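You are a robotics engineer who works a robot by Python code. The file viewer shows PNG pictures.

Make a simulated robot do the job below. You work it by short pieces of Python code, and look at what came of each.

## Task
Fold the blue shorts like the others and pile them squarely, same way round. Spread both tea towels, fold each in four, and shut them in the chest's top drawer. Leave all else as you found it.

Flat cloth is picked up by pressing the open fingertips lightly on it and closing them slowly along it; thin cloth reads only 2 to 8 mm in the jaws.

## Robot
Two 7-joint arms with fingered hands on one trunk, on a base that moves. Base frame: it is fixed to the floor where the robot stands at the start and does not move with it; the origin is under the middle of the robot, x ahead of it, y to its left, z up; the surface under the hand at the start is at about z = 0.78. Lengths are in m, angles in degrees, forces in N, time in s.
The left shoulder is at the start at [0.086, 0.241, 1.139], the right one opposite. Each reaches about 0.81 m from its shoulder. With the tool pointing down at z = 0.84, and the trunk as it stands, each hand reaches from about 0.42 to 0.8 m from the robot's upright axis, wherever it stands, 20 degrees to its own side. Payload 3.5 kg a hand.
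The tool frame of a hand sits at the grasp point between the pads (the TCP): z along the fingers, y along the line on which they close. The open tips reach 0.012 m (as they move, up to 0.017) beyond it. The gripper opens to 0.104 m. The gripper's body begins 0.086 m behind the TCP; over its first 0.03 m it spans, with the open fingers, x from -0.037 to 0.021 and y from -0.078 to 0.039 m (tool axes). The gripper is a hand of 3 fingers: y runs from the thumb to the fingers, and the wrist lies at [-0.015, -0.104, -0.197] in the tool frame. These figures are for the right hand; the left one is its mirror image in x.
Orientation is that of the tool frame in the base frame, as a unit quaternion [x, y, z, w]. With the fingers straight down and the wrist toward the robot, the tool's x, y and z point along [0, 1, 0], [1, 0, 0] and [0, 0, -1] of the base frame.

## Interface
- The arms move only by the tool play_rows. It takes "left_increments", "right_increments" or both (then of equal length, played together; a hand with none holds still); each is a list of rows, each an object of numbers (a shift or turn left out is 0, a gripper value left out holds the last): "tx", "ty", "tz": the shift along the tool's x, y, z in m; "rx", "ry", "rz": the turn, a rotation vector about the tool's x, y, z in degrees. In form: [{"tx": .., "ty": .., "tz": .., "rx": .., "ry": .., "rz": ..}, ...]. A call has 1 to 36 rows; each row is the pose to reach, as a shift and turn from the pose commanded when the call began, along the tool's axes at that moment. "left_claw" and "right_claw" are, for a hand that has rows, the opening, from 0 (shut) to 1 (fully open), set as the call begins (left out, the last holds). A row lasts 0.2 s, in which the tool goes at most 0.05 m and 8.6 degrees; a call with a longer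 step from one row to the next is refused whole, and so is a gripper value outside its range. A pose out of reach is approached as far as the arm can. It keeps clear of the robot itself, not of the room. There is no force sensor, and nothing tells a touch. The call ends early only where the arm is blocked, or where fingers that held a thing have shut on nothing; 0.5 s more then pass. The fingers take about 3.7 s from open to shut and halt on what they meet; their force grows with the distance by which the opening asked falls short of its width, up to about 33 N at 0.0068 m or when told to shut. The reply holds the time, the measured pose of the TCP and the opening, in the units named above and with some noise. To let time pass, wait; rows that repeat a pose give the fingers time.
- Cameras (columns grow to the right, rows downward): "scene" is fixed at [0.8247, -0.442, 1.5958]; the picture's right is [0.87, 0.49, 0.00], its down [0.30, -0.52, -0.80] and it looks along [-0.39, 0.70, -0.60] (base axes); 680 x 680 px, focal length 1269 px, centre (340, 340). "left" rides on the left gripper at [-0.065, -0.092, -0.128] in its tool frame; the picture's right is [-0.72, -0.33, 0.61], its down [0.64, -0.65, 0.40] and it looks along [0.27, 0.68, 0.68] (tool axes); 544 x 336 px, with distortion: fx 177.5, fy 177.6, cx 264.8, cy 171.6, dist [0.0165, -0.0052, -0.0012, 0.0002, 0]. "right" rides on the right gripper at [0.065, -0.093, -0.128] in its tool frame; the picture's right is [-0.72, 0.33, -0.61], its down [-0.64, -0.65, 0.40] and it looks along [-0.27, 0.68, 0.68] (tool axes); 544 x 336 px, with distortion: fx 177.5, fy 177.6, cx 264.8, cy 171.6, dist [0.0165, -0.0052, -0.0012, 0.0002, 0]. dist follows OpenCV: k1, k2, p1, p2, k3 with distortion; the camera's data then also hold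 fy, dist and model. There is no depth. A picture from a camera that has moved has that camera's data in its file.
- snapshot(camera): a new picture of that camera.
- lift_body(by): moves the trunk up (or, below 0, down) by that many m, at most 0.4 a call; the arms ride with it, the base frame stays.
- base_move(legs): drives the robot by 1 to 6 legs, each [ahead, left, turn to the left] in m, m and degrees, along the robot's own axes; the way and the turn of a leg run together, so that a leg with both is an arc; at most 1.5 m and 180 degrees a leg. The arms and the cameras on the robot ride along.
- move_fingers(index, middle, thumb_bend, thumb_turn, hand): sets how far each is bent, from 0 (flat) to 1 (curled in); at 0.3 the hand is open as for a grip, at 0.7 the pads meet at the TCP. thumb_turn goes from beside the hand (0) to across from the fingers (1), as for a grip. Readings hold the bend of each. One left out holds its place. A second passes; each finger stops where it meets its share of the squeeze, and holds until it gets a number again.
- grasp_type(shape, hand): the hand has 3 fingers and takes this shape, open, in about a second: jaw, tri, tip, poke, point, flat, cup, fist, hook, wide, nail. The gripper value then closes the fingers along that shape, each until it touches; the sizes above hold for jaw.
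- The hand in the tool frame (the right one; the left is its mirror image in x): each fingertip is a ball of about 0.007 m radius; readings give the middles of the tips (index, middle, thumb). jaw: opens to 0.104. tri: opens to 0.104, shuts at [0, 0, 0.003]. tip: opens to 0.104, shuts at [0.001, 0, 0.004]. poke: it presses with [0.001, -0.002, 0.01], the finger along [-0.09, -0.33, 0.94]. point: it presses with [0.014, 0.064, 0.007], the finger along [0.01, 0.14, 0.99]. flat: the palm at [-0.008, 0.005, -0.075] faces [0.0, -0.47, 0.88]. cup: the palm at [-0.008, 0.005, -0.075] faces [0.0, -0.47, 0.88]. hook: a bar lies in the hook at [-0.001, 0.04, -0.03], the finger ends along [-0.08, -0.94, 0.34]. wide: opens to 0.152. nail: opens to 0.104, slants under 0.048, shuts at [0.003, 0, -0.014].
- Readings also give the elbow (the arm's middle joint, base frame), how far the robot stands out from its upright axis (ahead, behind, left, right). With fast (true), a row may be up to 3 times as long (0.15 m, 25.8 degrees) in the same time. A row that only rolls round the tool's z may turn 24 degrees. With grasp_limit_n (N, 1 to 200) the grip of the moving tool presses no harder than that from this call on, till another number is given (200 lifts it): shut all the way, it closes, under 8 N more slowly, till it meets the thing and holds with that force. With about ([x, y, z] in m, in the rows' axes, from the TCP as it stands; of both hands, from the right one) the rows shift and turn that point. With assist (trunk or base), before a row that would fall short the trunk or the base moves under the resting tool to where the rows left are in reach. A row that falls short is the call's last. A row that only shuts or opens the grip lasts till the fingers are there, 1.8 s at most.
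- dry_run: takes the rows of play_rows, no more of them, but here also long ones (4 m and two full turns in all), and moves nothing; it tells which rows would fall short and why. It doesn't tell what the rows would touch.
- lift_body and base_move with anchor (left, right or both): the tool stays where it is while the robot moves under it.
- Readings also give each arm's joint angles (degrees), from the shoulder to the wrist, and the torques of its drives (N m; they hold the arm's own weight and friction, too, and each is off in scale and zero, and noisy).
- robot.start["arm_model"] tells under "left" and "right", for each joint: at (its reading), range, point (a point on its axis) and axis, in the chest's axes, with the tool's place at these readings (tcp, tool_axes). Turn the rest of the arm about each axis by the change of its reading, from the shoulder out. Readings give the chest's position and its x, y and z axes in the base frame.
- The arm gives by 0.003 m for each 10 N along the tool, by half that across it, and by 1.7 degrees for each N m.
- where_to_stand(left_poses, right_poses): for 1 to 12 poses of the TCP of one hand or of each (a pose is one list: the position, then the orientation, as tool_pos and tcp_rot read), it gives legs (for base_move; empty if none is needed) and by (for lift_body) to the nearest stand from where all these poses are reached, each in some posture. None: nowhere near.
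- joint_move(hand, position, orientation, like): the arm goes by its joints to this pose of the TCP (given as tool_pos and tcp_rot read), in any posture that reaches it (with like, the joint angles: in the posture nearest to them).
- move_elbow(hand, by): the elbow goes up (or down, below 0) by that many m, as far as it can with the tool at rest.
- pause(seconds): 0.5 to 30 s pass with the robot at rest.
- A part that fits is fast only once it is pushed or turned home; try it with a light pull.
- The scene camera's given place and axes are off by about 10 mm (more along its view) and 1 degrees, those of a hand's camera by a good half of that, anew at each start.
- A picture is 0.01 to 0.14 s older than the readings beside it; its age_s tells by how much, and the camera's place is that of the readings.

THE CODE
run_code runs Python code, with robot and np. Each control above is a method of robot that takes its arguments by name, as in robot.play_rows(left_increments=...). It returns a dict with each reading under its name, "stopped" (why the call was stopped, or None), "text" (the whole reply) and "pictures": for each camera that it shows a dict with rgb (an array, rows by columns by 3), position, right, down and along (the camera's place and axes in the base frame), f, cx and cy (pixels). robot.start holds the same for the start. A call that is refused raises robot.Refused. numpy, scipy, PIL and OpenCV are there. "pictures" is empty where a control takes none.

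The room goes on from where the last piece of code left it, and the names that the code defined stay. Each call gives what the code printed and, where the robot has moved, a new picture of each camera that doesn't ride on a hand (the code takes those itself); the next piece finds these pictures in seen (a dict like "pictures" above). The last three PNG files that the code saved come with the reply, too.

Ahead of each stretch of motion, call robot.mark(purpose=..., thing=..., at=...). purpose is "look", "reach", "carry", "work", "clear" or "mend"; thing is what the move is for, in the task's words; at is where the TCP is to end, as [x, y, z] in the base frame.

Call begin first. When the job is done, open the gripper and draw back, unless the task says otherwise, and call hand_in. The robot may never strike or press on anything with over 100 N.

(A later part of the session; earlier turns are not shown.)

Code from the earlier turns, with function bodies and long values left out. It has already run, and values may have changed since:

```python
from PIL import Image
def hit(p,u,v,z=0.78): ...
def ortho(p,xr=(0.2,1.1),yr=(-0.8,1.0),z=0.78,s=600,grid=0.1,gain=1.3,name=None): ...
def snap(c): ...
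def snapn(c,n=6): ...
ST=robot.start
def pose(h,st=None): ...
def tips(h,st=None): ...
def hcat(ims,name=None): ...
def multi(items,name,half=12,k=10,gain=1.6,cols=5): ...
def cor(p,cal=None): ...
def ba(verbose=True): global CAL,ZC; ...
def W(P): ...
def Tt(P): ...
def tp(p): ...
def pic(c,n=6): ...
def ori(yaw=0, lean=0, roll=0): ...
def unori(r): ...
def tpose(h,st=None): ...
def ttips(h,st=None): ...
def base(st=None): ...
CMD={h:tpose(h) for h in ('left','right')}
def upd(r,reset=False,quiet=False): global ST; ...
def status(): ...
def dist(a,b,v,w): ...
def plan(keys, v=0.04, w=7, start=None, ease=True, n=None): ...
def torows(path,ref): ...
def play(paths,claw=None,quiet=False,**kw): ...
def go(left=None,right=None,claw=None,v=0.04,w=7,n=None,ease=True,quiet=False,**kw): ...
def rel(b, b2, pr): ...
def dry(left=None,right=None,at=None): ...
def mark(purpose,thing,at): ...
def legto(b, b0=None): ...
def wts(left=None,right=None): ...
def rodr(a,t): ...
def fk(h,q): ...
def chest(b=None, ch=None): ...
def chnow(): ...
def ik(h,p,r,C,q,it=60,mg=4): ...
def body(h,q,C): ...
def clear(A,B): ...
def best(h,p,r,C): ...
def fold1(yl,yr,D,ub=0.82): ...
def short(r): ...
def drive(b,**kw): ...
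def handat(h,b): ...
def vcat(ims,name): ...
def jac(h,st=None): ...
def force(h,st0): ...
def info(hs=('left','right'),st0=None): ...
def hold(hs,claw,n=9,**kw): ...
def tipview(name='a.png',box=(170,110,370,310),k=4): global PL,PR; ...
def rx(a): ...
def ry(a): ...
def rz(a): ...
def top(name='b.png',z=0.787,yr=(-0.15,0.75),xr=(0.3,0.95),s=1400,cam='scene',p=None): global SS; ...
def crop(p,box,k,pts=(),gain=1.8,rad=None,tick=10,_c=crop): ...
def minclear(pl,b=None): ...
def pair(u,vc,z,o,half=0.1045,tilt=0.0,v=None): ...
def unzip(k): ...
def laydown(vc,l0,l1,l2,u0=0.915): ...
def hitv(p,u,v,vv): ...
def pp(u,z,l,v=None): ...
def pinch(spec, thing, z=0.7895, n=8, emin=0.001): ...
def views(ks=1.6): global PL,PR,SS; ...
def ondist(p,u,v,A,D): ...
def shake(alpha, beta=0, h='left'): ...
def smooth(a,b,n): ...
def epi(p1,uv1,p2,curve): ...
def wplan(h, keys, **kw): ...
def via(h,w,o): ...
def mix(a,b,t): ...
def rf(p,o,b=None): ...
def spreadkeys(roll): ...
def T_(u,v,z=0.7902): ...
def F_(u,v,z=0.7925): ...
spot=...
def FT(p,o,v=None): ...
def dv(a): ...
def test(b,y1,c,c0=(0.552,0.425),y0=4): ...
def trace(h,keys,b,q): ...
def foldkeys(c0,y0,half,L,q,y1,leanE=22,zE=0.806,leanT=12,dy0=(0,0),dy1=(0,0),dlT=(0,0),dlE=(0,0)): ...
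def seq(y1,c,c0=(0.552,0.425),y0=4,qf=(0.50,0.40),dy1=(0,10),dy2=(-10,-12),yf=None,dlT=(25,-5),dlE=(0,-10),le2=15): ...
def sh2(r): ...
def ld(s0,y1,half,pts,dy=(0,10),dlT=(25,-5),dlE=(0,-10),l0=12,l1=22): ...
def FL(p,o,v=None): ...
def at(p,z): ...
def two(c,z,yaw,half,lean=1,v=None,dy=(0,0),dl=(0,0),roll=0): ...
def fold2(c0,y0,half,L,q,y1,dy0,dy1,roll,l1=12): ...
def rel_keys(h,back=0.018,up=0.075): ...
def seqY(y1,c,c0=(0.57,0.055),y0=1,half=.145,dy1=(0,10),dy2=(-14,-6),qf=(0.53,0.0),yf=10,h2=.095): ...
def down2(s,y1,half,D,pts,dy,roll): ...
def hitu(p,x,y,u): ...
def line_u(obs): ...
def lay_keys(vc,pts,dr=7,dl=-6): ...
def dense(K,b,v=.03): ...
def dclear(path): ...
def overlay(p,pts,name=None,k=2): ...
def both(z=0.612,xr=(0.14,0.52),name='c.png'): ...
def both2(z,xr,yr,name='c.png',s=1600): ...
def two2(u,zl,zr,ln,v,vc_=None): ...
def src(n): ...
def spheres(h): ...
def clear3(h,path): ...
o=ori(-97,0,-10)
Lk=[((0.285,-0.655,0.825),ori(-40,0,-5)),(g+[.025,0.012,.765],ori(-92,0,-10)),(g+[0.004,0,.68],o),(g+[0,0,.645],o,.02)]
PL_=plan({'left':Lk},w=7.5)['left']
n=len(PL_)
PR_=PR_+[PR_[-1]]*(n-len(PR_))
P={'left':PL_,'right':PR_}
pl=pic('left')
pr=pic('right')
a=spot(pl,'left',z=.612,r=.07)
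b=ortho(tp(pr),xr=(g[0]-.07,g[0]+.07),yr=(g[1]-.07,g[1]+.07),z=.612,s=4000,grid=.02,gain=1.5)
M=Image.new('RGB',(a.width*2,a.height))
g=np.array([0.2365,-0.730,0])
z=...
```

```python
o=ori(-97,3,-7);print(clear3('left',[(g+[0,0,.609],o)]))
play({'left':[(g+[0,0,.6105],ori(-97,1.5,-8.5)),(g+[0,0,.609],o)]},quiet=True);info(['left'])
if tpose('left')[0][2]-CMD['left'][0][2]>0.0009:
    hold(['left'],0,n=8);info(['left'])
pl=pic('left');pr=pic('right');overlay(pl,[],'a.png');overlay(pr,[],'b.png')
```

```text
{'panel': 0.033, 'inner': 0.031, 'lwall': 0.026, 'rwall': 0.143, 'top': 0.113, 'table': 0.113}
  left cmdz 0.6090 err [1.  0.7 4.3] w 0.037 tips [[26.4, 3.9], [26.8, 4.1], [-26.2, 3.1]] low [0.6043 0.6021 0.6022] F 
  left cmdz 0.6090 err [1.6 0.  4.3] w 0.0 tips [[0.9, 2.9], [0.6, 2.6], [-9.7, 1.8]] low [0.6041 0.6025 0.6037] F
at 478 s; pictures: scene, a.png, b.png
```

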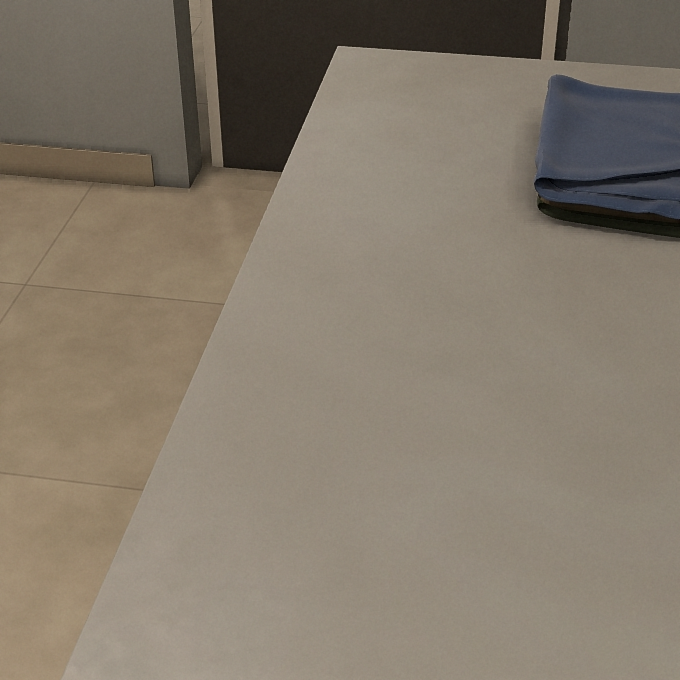

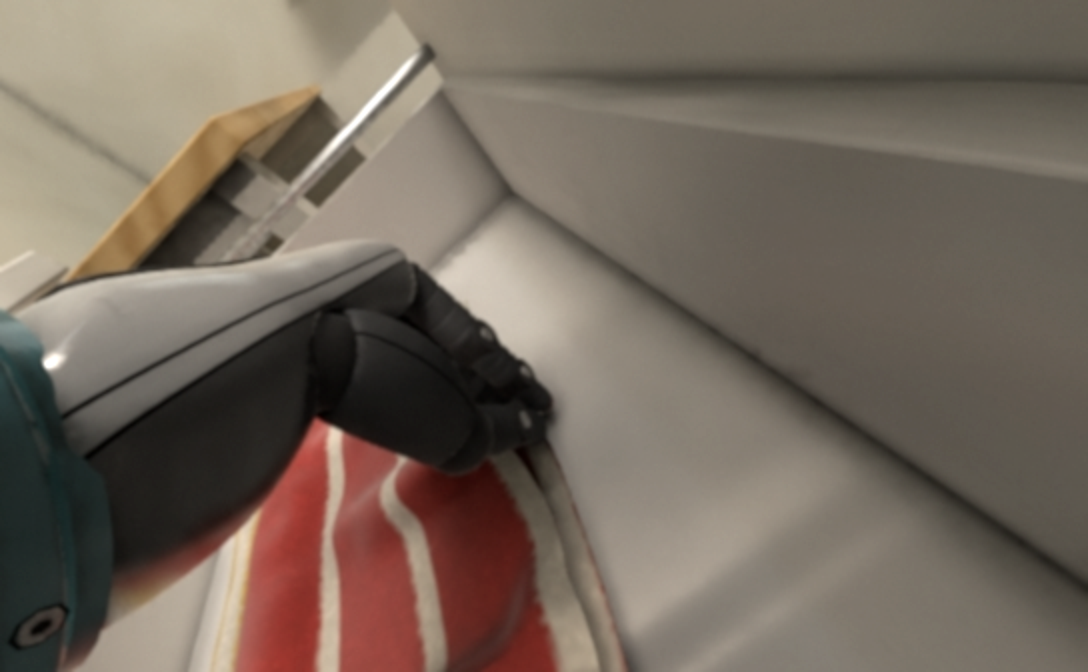

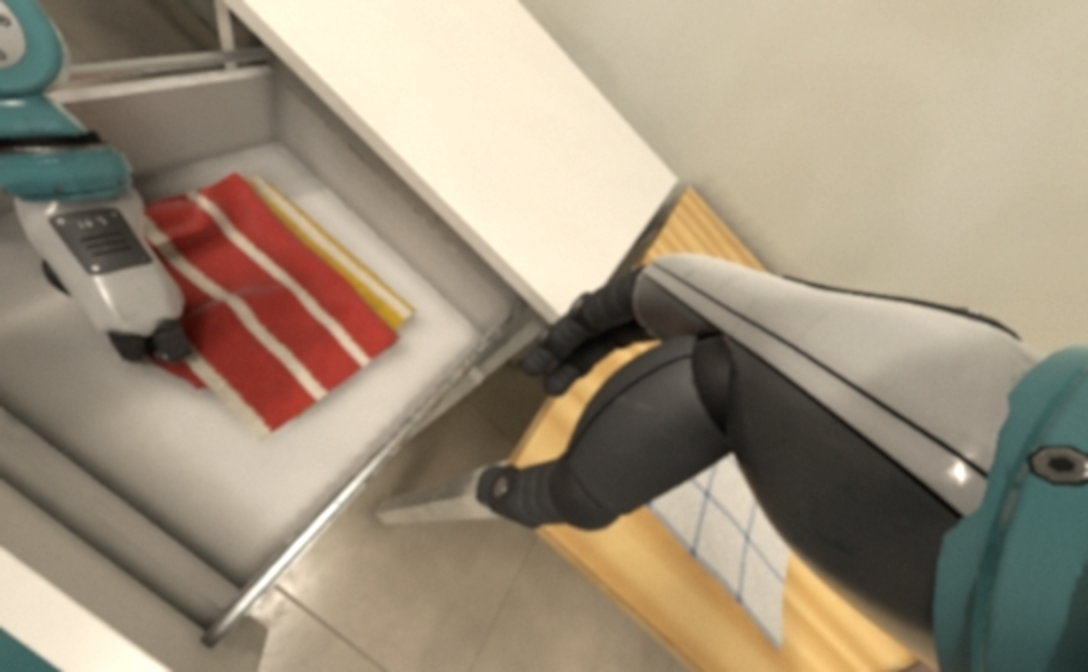

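```python
mark('mend','red tea towel',[0.25,-0.73,0.69])
go([(g+[0,0,.63],o,.008),(g+[0.012,0,.69],ori(-95,2,-8),.018)],None);info(['left'])
pl=pic('left');pr=pic('right');overlay(pl,[],'a.png');crop(pr,(0,50,260,270),4,gain=1.4).save('b.png')
```

```text
left [ 0.2486 -0.7286  0.6906] [-95.1   1.7  -7.9] err mm [0.1 1.4 0.6] w 0.0 tipz [0.6885 0.6861 0.6882] elb [ 0.09 -0.45  0.94]
right [ 0.2903 -0.9848  0.9   ] [ 8.  -5.9  5.9] err mm [0.3 0.2 0. ] w 0.0495 tipz [0.8932 0.8916 0.9003] elb [ 0.13 -1.29  1.17]
t 479.6 base [-0.1692 -0.8315  1.2   ] chest [-0.1009 -0.8295  1.1412]
  left cmdz 0.6900 err [0.1 1.4 0.6] w 0.0 tips [[-1.3, 2.9], [0.5, 3.1], [-9.7, 1.8]] low [0.6815 0.6791 0.6812] F
at 480 s; pictures: scene, a.png, b.png
```

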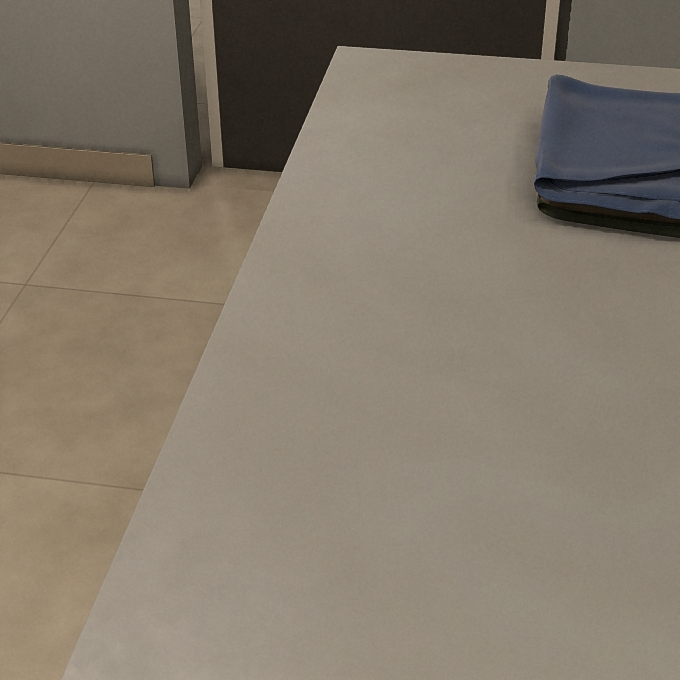

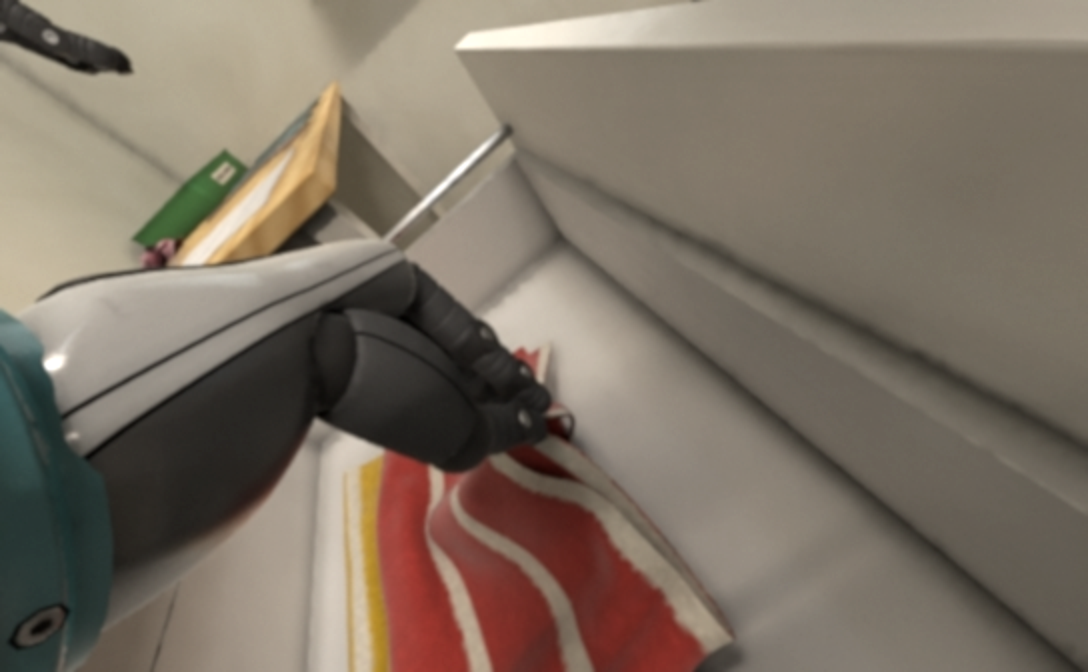

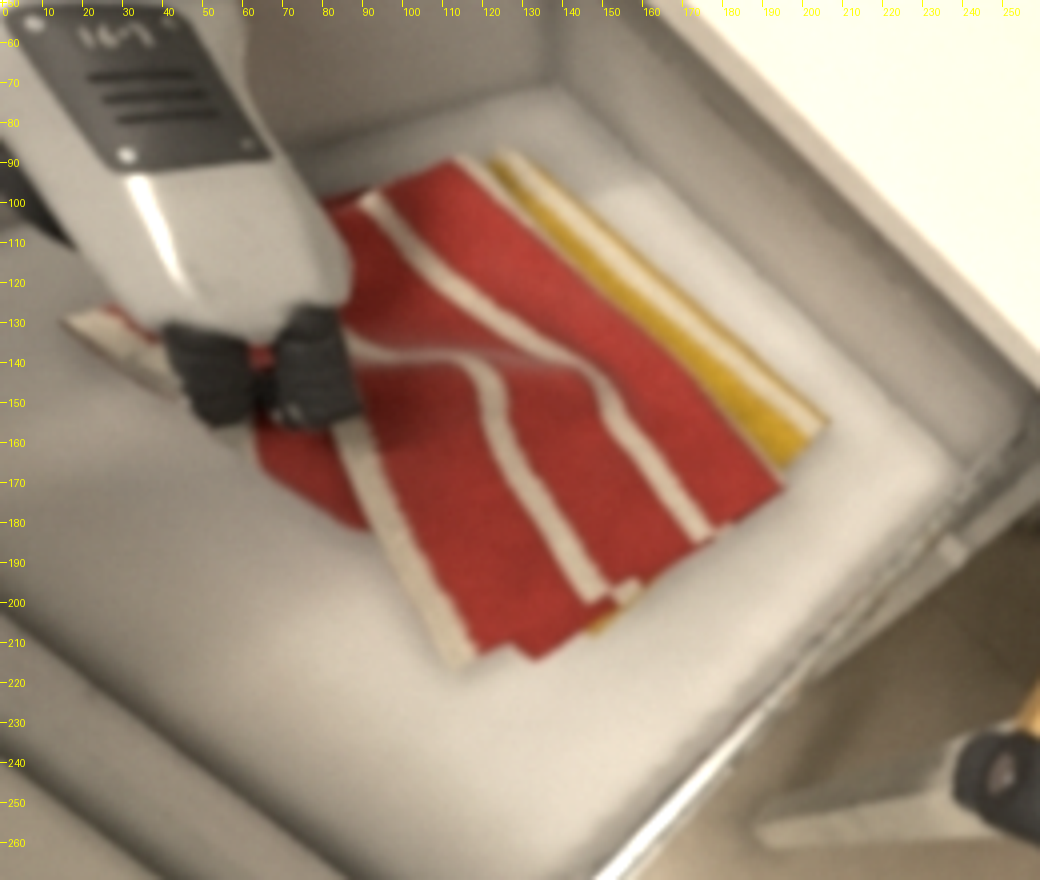

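```python
Lk=[((0.275,-0.715,0.78),ori(-85,5,-6),.025),((0.31,-0.70,0.90),ori(-70,15,-2),.03),((0.33,-0.70,1.0),ori(-60,28,0),.03)]
P=plan({'left':Lk});print(clear3('left',P['left']),minclear(P),sh2(dry(P['left'],None)))
mark('mend','red tea towel',Lk[-1][0]);play(P)
pl=pic('left');pr=pic('right');overlay(pl,[],'a.png');overlay(pr,[],'b.png')
```

```text
{'panel': 0.072, 'inner': 0.081, 'lwall': 0.098, 'rwall': 0.146, 'top': 0.126, 'table': 0.143} 0.214 OK
left [ 0.3297 -0.6992  1.0007] [-59.8  28.1   0.1] err mm [-0.3  0.8  0.7] w 0.0 tipz [0.9969 0.9972 0.9953] elb [ 0.06 -0.35  1.02]
right [ 0.2903 -0.9847  0.8998] [ 8.  -5.9  5.9] err mm [ 0.3  0.3 -0.2] w 0.0495 tipz [0.893  0.8914 0.9001] elb [ 0.13 -1.29  1.17]
t 483.0 base [-0.1692 -0.8315  1.2   ] chest [-0.1009 -0.8295  1.1413]
at 484 s; pictures: scene, a.png, b.png
```

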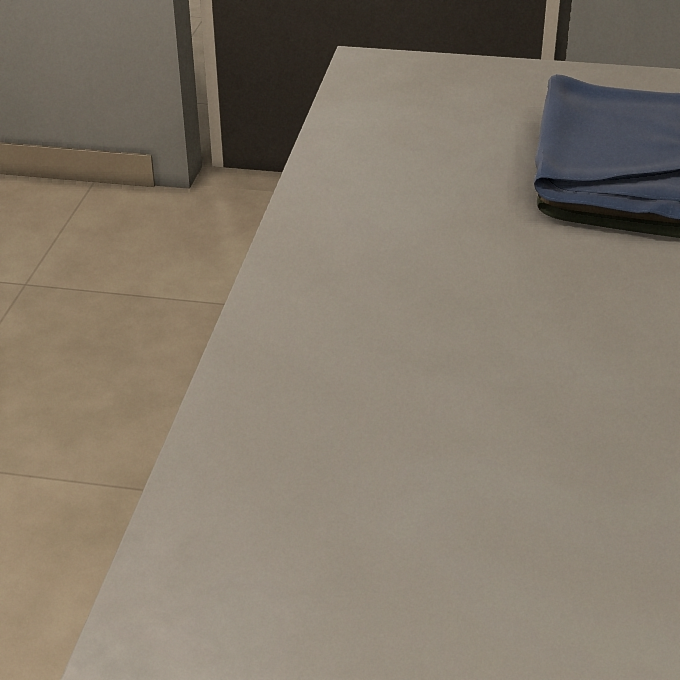

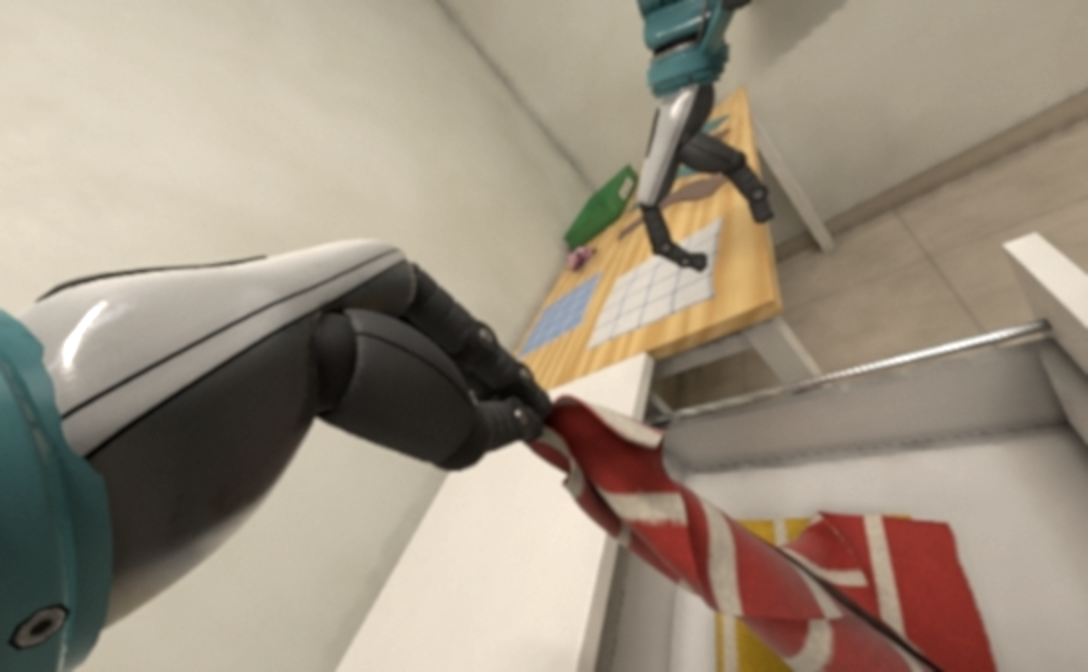

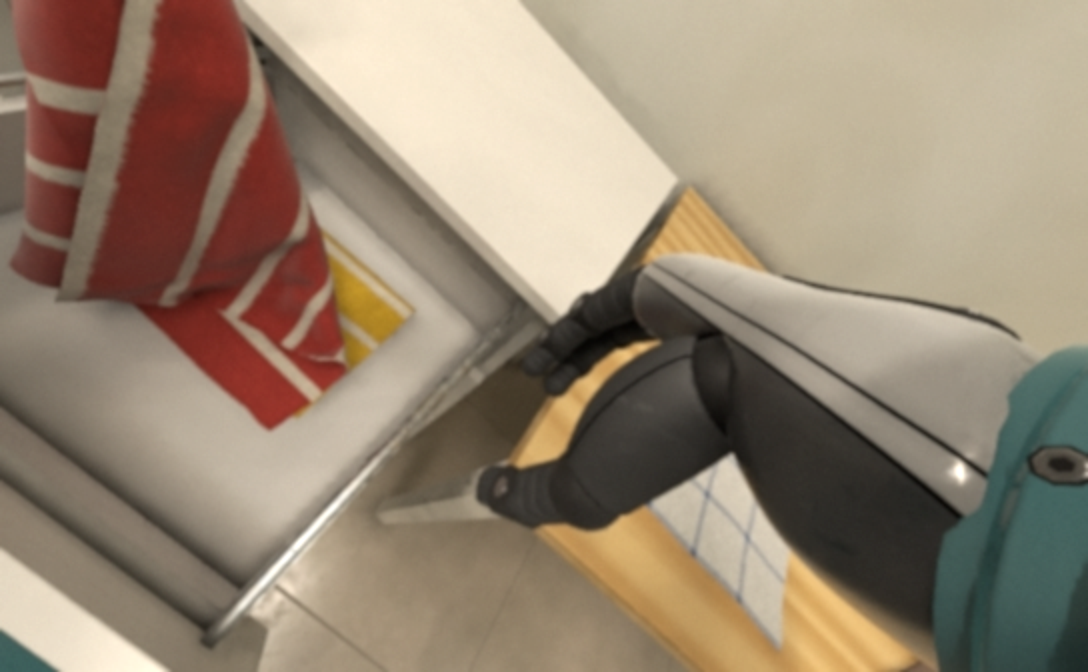

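```python
Lk=[((0.335,-0.71,1.15),ori(-50,48,0),.035),((0.34,-0.70,1.31),ori(-42,68,0),.035)]
P=plan({'left':Lk});print(minclear(P),sh2(dry(P['left'],None)))
mark('mend','red tea towel',Lk[-1][0]);play(P)
pl=pic('left');pr=pic('right');overlay(pl,[],'a.png');overlay(pr,[],'b.png')
```

```text
0.218 OK
left [ 0.3403 -0.6993  1.3103] [-42.1  68.    0.1] err mm [0.3 0.7 0.3] w 0.0 tipz [1.3057 1.3111 1.3033] elb [ 0.12 -0.38  1.07]
right [ 0.2902 -0.9845  0.8998] [ 8.1 -5.9  5.9] err mm [ 0.2  0.5 -0.2] w 0.0495 tipz [0.893  0.8914 0.9   ] elb [ 0.13 -1.29  1.17]
t 487.0 base [-0.1692 -0.8315  1.2   ] chest [-0.1014 -0.8295  1.1423]
at 493 s; pictures: scene, a.png, b.png
```

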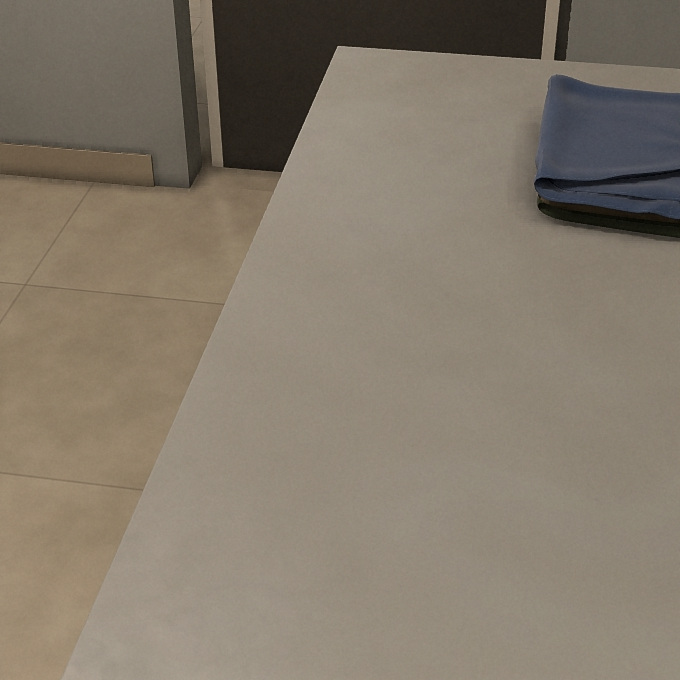

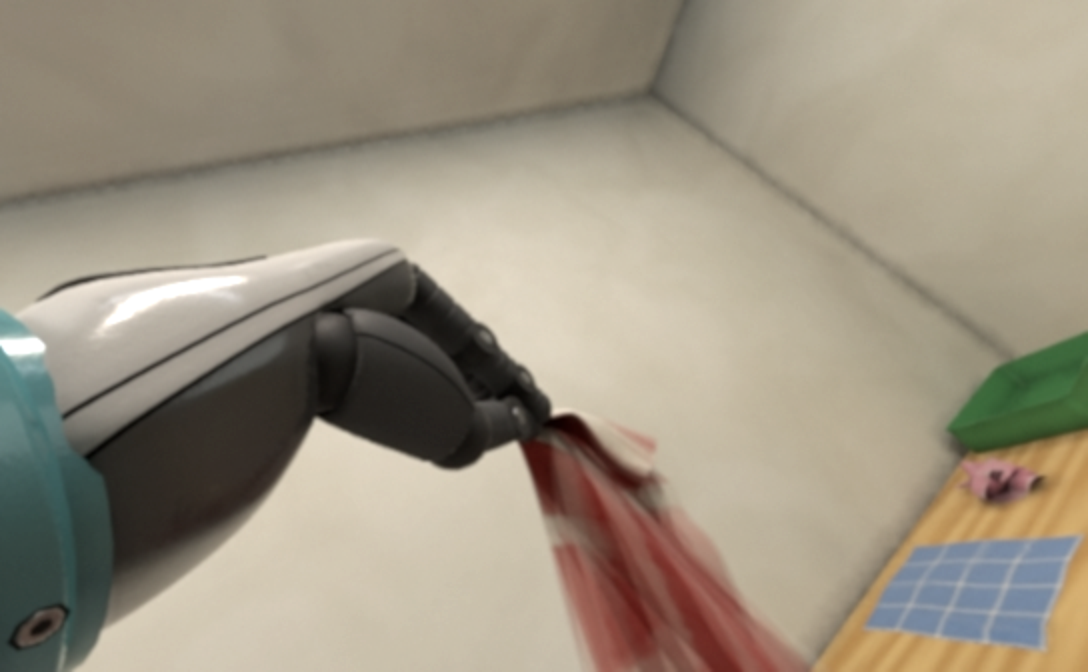

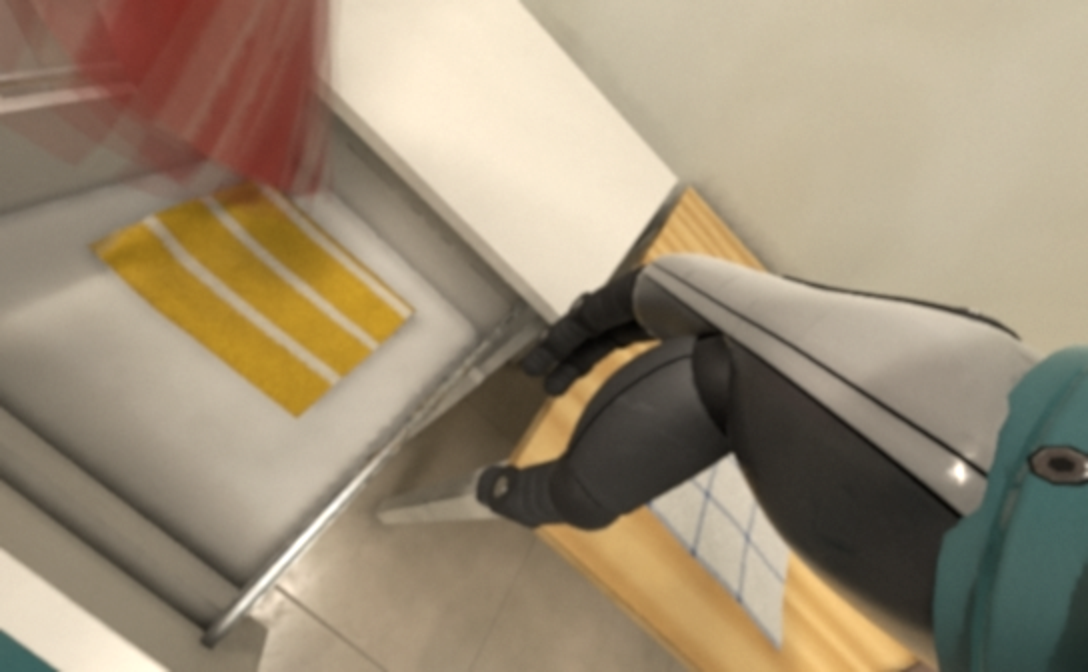

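```python
pr=pic('right',1);pl=pic('left',1);overlay(pr,[((0.34,-0.70,z),(0.34,-0.70,z+.002)) for z in np.arange(.7,1.0,.05)],'b.png');overlay(pl,[],'a.png')
print(ST['trunk travel left (down, up)'],ST['right_joint angles'],ST['left_joint angles'])
print([(j['range']) for j in robot.start['arm_model']['right']['joints']] if 'joints' in robot.start['arm_model']['right'] else robot.start['arm_model']['right'].keys())
```

```text
[-0.236, 0.518] [112.5, 53.3, -111.3, 131.0, -123.0, 63.1, -97.6] [74.9, 44.3, -20.7, 126.3, 55.8, -45.8, 30.5]
dict_keys(['at', 'range', 'point', 'axis', 'slides', 'tcp', 'tool_axes'])
at 495 s; pictures: b.png, a.png
```

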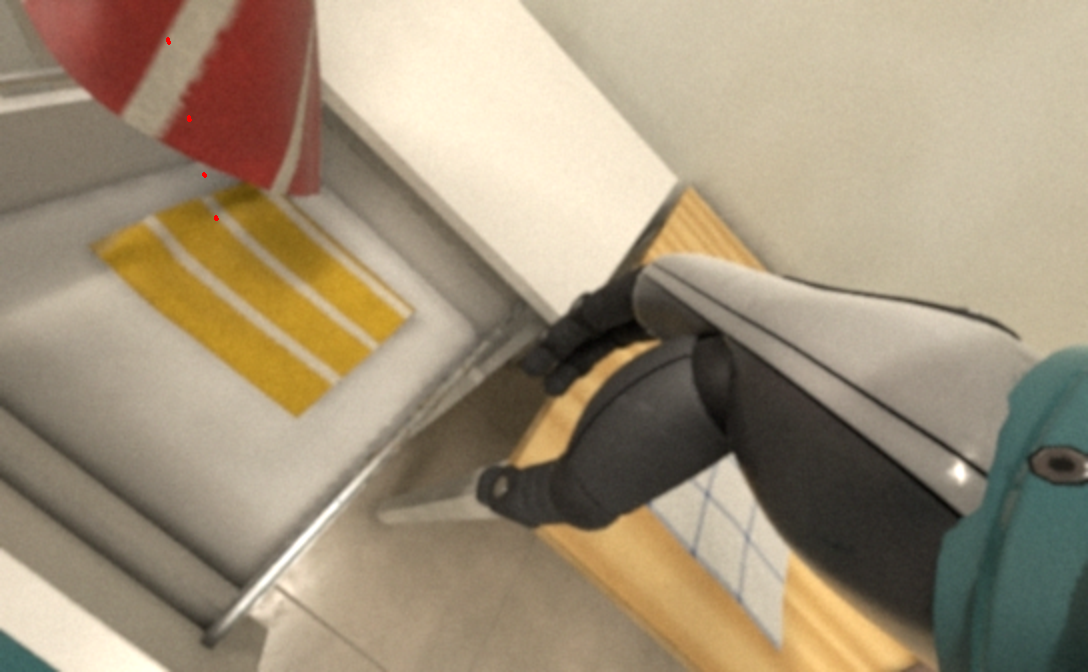

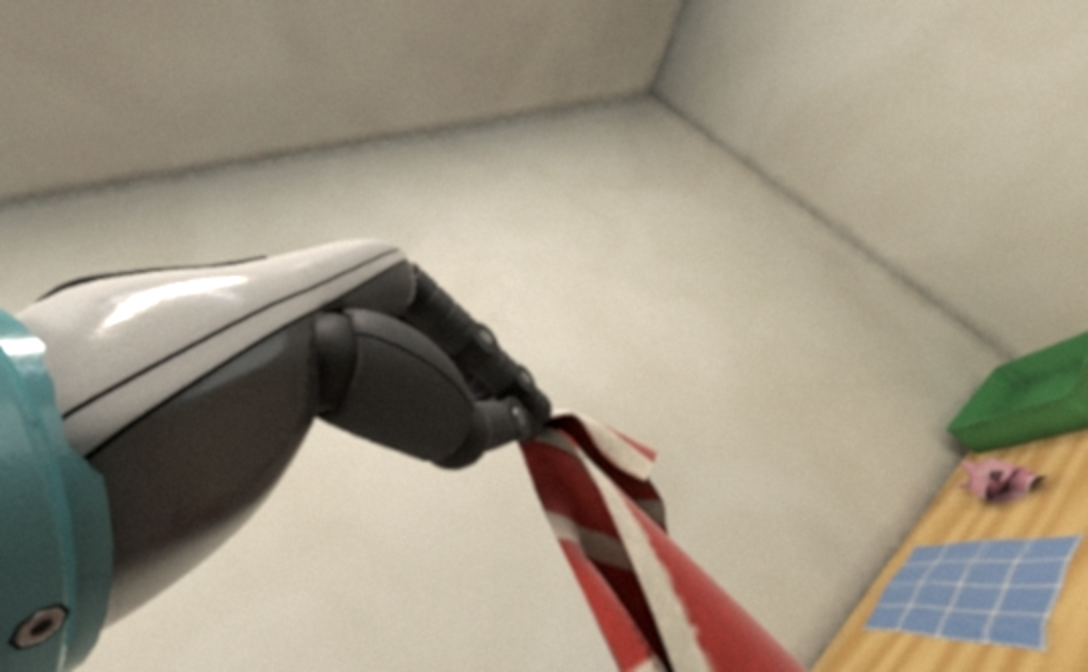

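```python
b1=np.array([-0.17,-0.45,0.]);b2=np.array([0.01,0.42,-20.])
print(handat('left',b2),handat('right',b2))
mark('mend','red tea towel',handat('left',b2))
r=robot.base_move(legs=[legto(b1),legto(b2,b1)]);upd(r,reset=True);print(r['stopped'])
```

```text
[0.5323 0.3585 1.31  ] [0.3827 0.1109 0.9   ]
left [0.5392 0.3648 1.3103] [-64.   68.    0.1] err mm [0. 0. 0.] w 0.0 tipz [1.3034 1.3111 1.3048] elb [0.46 0.74 1.07]
right [0.385  0.1188 0.8996] [-14.1  -5.9   5.9] err mm [0. 0. 0.] w 0.0495 tipz [0.8928 0.8912 0.8998] elb [ 0.12 -0.1   1.17]
t 501.9 base [  0.0194   0.4336 -20.8   ] chest [0.081  0.4106 1.1423]
None
at 502 s; pictures: scene
```

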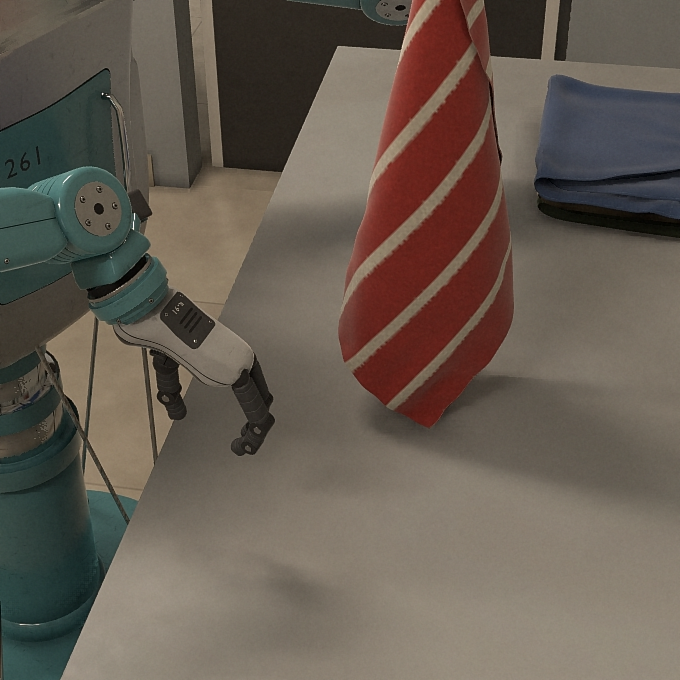

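```python
pr=pic('right',1);pl=pic('left',1);S=pic('scene',1);overlay(pr,[],'b.png');overlay(pl,[],'a.png');crop(S,(300,0,560,460),2,gain=1.8,tick=20).save('c.png')
```

```text
at 503 s; pictures: b.png, a.png, c.png
```

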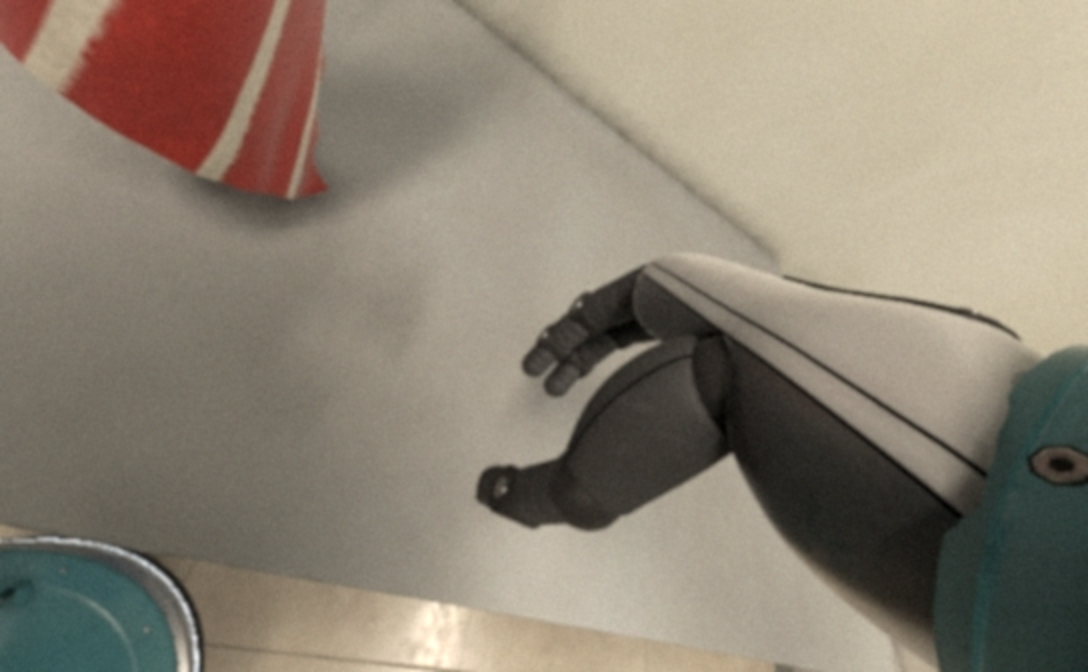

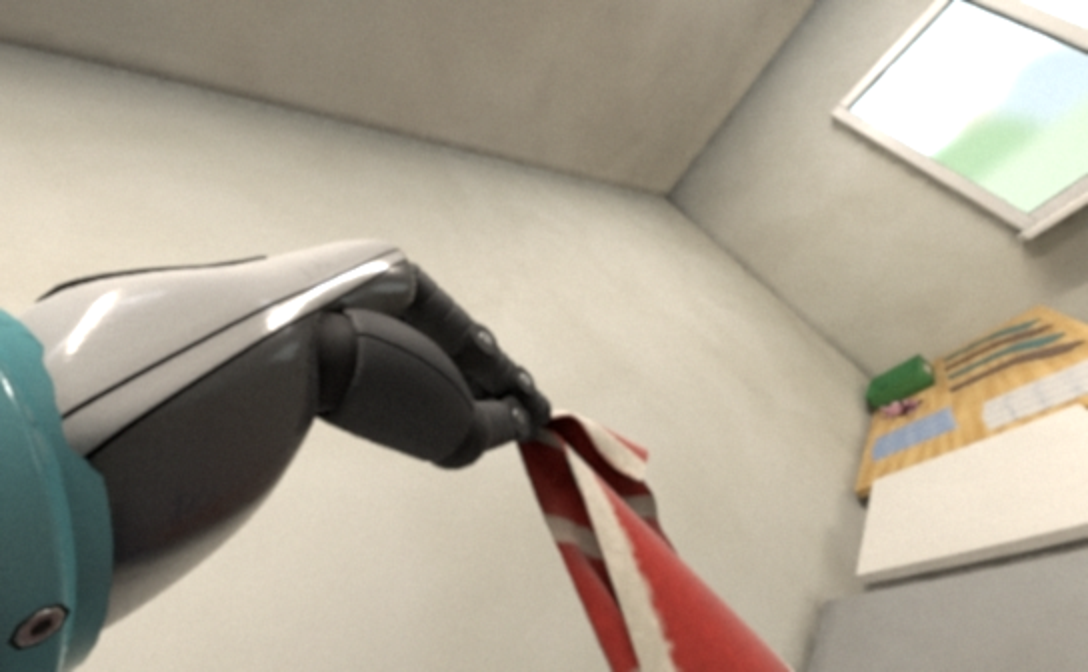

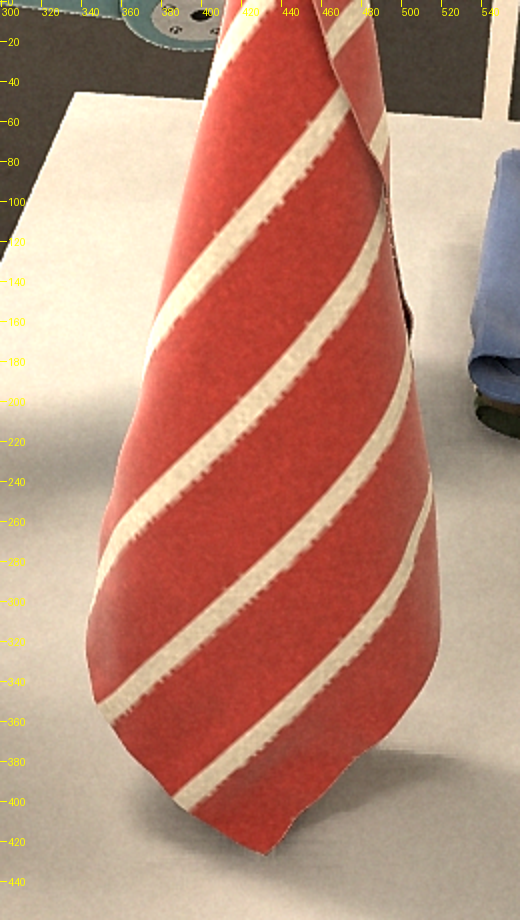

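```python
S_=tp(S);print(hit(S_,432,426,0.785))
for end in [(0.66,0.04),(0.64,0.07),(0.62,0.08)]:
    Lk=[((0.60,0.42,1.325),ori(-58,66),.03),((0.615,0.36,1.29),ori(-58,62),.025),((0.625,0.27,1.235),ori(-58,56),.03),((0.64,0.15,1.10),ori(-58,46),.035),((end[0],end[1],0.90),ori(-55,32),.035)]
    P=plan({'left':Lk});print(end,len(P['left']),minclear(P),sh2(dry(P['left'],None)))
```

```text
[0.5606 0.2783 0.785 ]
(0.66, 0.04) 23 0.07 OK
(0.64, 0.07) 22 0.06 OK
(0.62, 0.08) 22 0.047 OK
at 503 s; pictures: scene
```

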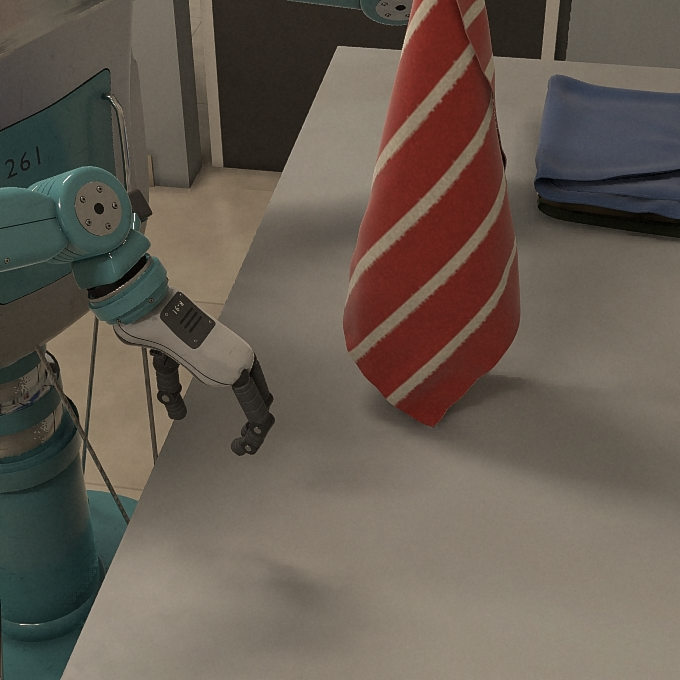

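```python
print(robot.start['arm_model']['right']['range'])
for b in [None,np.array([0.02,0.33,-10.]),np.array([0.02,0.25,0.])]:
    Rk=[((0.50,0.22,0.87),ori(8,0,2)),((0.565,0.29,0.79),ori(15,2,2)),((0.57,0.2,0.95),ori(15,5,2)),((0.60,0.03,1.07),ori(5,12,2)),((0.52,0.03,0.97),ori(0,8,2)),((0.43,0.04,0.86),ori(-10,4,2))]
    Lk=[((0.62,0.50,1.22),ori(-55,60)),((0.62,0.50,1.22),ori(-55,60)),((0.66,0.53,1.15),ori(-45,50)),((0.68,0.53,1.07),ori(-35,40)),((0.59,0.53,0.97),ori(-30,25)),((0.50,0.53,0.84),ori(-30,10))]
    print(b,sh2(dry(Lk,Rk,at=b)))
for b in [None]:
  for ln in (10,25,40,55):
    for z in (1.17,1.29):
        print(ln,z,sh2(dry(None,[((0.37,0.16,1.0),ori(-30,ln/2)),((0.37,0.16,z),ori(-35,ln))])))
```

```text
[[-66.0, 170.0], [-23.0, 147.0], [-147.0, 147.0], [2.0, 144.0], [-164.0, 164.0], [-115.0, 115.0], [-172.0, 172.0]]
None OK
[  0.02   0.33 -10.  ] OK
[0.02 0.25 0.  ] r row 6 (row 6: joint 4 at its end (1 is at the shoulder); short by 0.035 m and 3.0 degrees
10 1.17 OK
10 1.29 OK
25 1.17 r row 1, 2 (row 1: joint 4 at its end (1 is at the shoulder); short by 0.021 m and 5.0 degrees
25 1.29 r row 1 (row 1: joint 4 at its end (1 is at the shoulder); short by 0.021 m and 5.0 degrees
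40 1.17 r row 1, 2 (row 1: joint 4 at its end (1 is at the shoulder); short by 0.05 m and 15.0 degrees
40 1.29 r row 1, 2 (row 1: joint 4 at its end (1 is at the shoulder); short by 0.05 m and 15.0 degrees
55 1.17 r row 1, 2 (row 1: joint 4 at its end (1 is at the shoulder); short by 0.062 m and 21.0 degrees
55 1.29 r row 1, 2 (row 1: joint 4 at its end (1 is at the shoulder); short by 0.062 m and 21.0 degrees
at 503 s; pictures: scene
```

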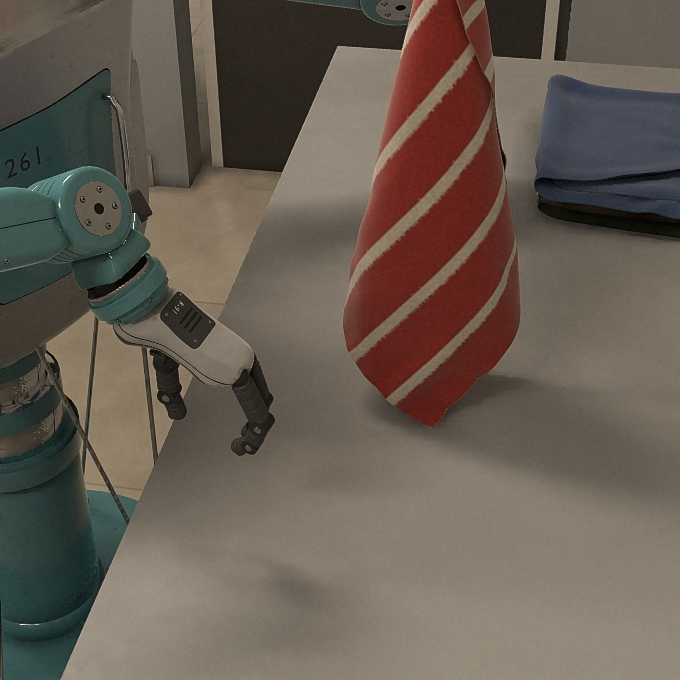

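```python
Lk=[((0.575,0.42,1.275),ori(-60,65)),((0.625,0.49,1.20),ori(-55,58))]
Rk=[((0.44,0.16,0.885),ori(-2,-2,4)),((0.50,0.22,0.86),ori(8,0,2))]
P=plan({'left':Lk,'right':Rk},v=.025);print(len(P['left']),minclear(P),sh2(dry(P['left'],P['right'])))
mark('mend','red tea towel',Rk[-1][0]);play(P,claw={'right':.42})
pr=pic('right',2);S=pic('scene',2);overlay(pr,[],'b.png')
hcat([top(None,p=p,yr=(0.15,0.5),xr=(0.42,0.77),s=1600,z=0.782) for p in (S,pr)],'a.png')
```

```text
10 0.318 OK
left [0.6248 0.4896 1.2003] [-55.1  57.9  -0. ] err mm [-0.2 -0.4  0.3] w 0.0 tipz [1.1918 1.2012 1.198 ] elb [0.36 0.87 1.07]
right [0.5004 0.2198 0.8602] [ 7.8 -0.1  1.7] err mm [ 0.4 -0.2  0.2] w 0.043 tipz [0.8562 0.8562 0.857 ] elb [ 0.24 -0.02  1.15]
t 505.7 base [  0.0195   0.4337 -20.8   ] chest [0.0809 0.4105 1.1424]
at 507 s; pictures: scene, b.png, a.png
```

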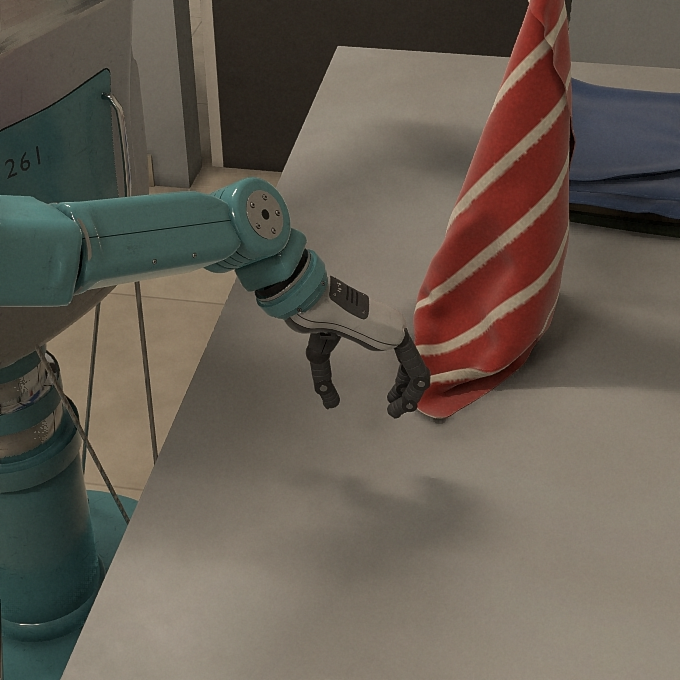

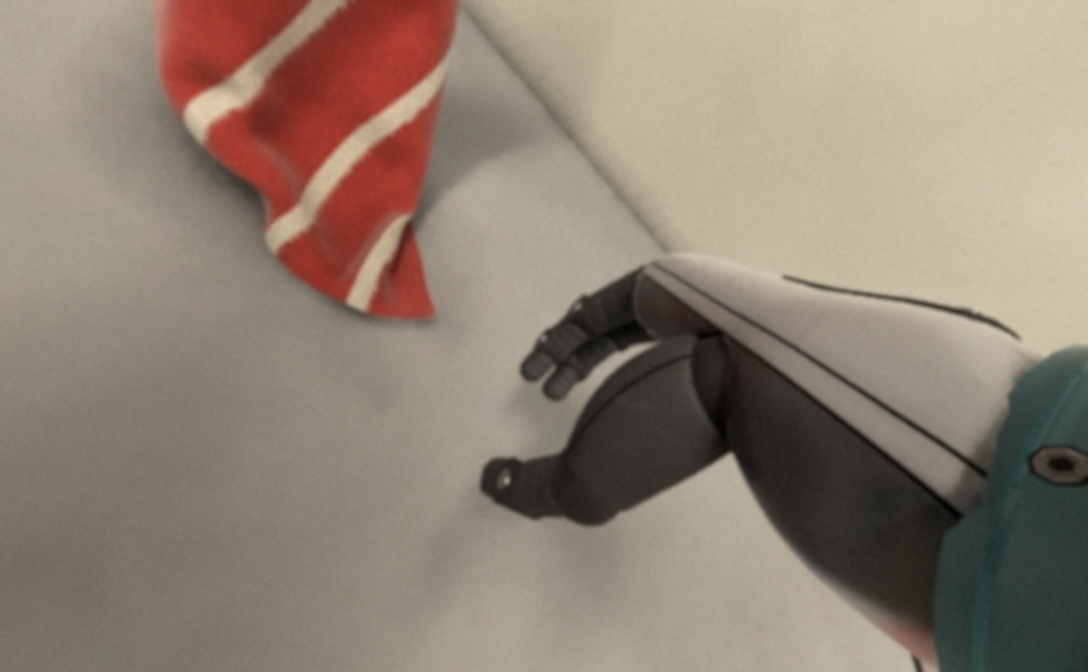

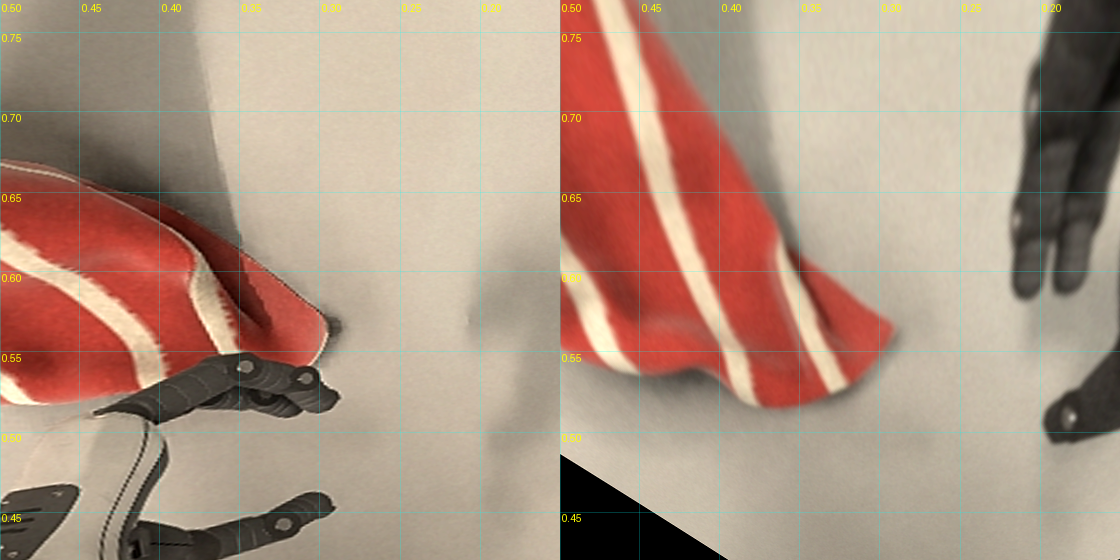

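```python
gR=np.array([0.5565,0.313,0])
for yw_ in (28,22,16):
    oR=ori(yw_,1,1);Rk=[(gR+[-.022,-.04,.83],ori(yw_-4,1,1)),(gR+[0,0,.808],oR,.02)]
    P=plan({'right':Rk},v=.03);t=sh2(dry(None,P['right']+[(gR+[0,0,.789],oR)]));print(yw_,t)
    if t=='OK':break
mark('mend','red tea towel',gR+[0,0,.789]);play(P)
pr=pic('right',2);spot(pr,'right',z=.784,r=.07).save('a.png');overlay(pr,[],'b.png')
```

```text
28 OK
left [0.6249 0.4898 1.2002] [-55.1  57.9  -0. ] err mm [-0.1 -0.2  0.2] w 0.0 tipz [1.1917 1.2011 1.1979] elb [0.36 0.87 1.07]
right [0.557  0.3131 0.8081] [27.7  0.9  0.9] err mm [0.5 0.1 0.1] w 0.043 tipz [0.8045 0.8048 0.8044] elb [0.29 0.06 1.11]
t 509.2 base [  0.0195   0.4337 -20.8   ] chest [0.0811 0.4106 1.1424]
at 509 s; pictures: scene, a.png, b.png
```

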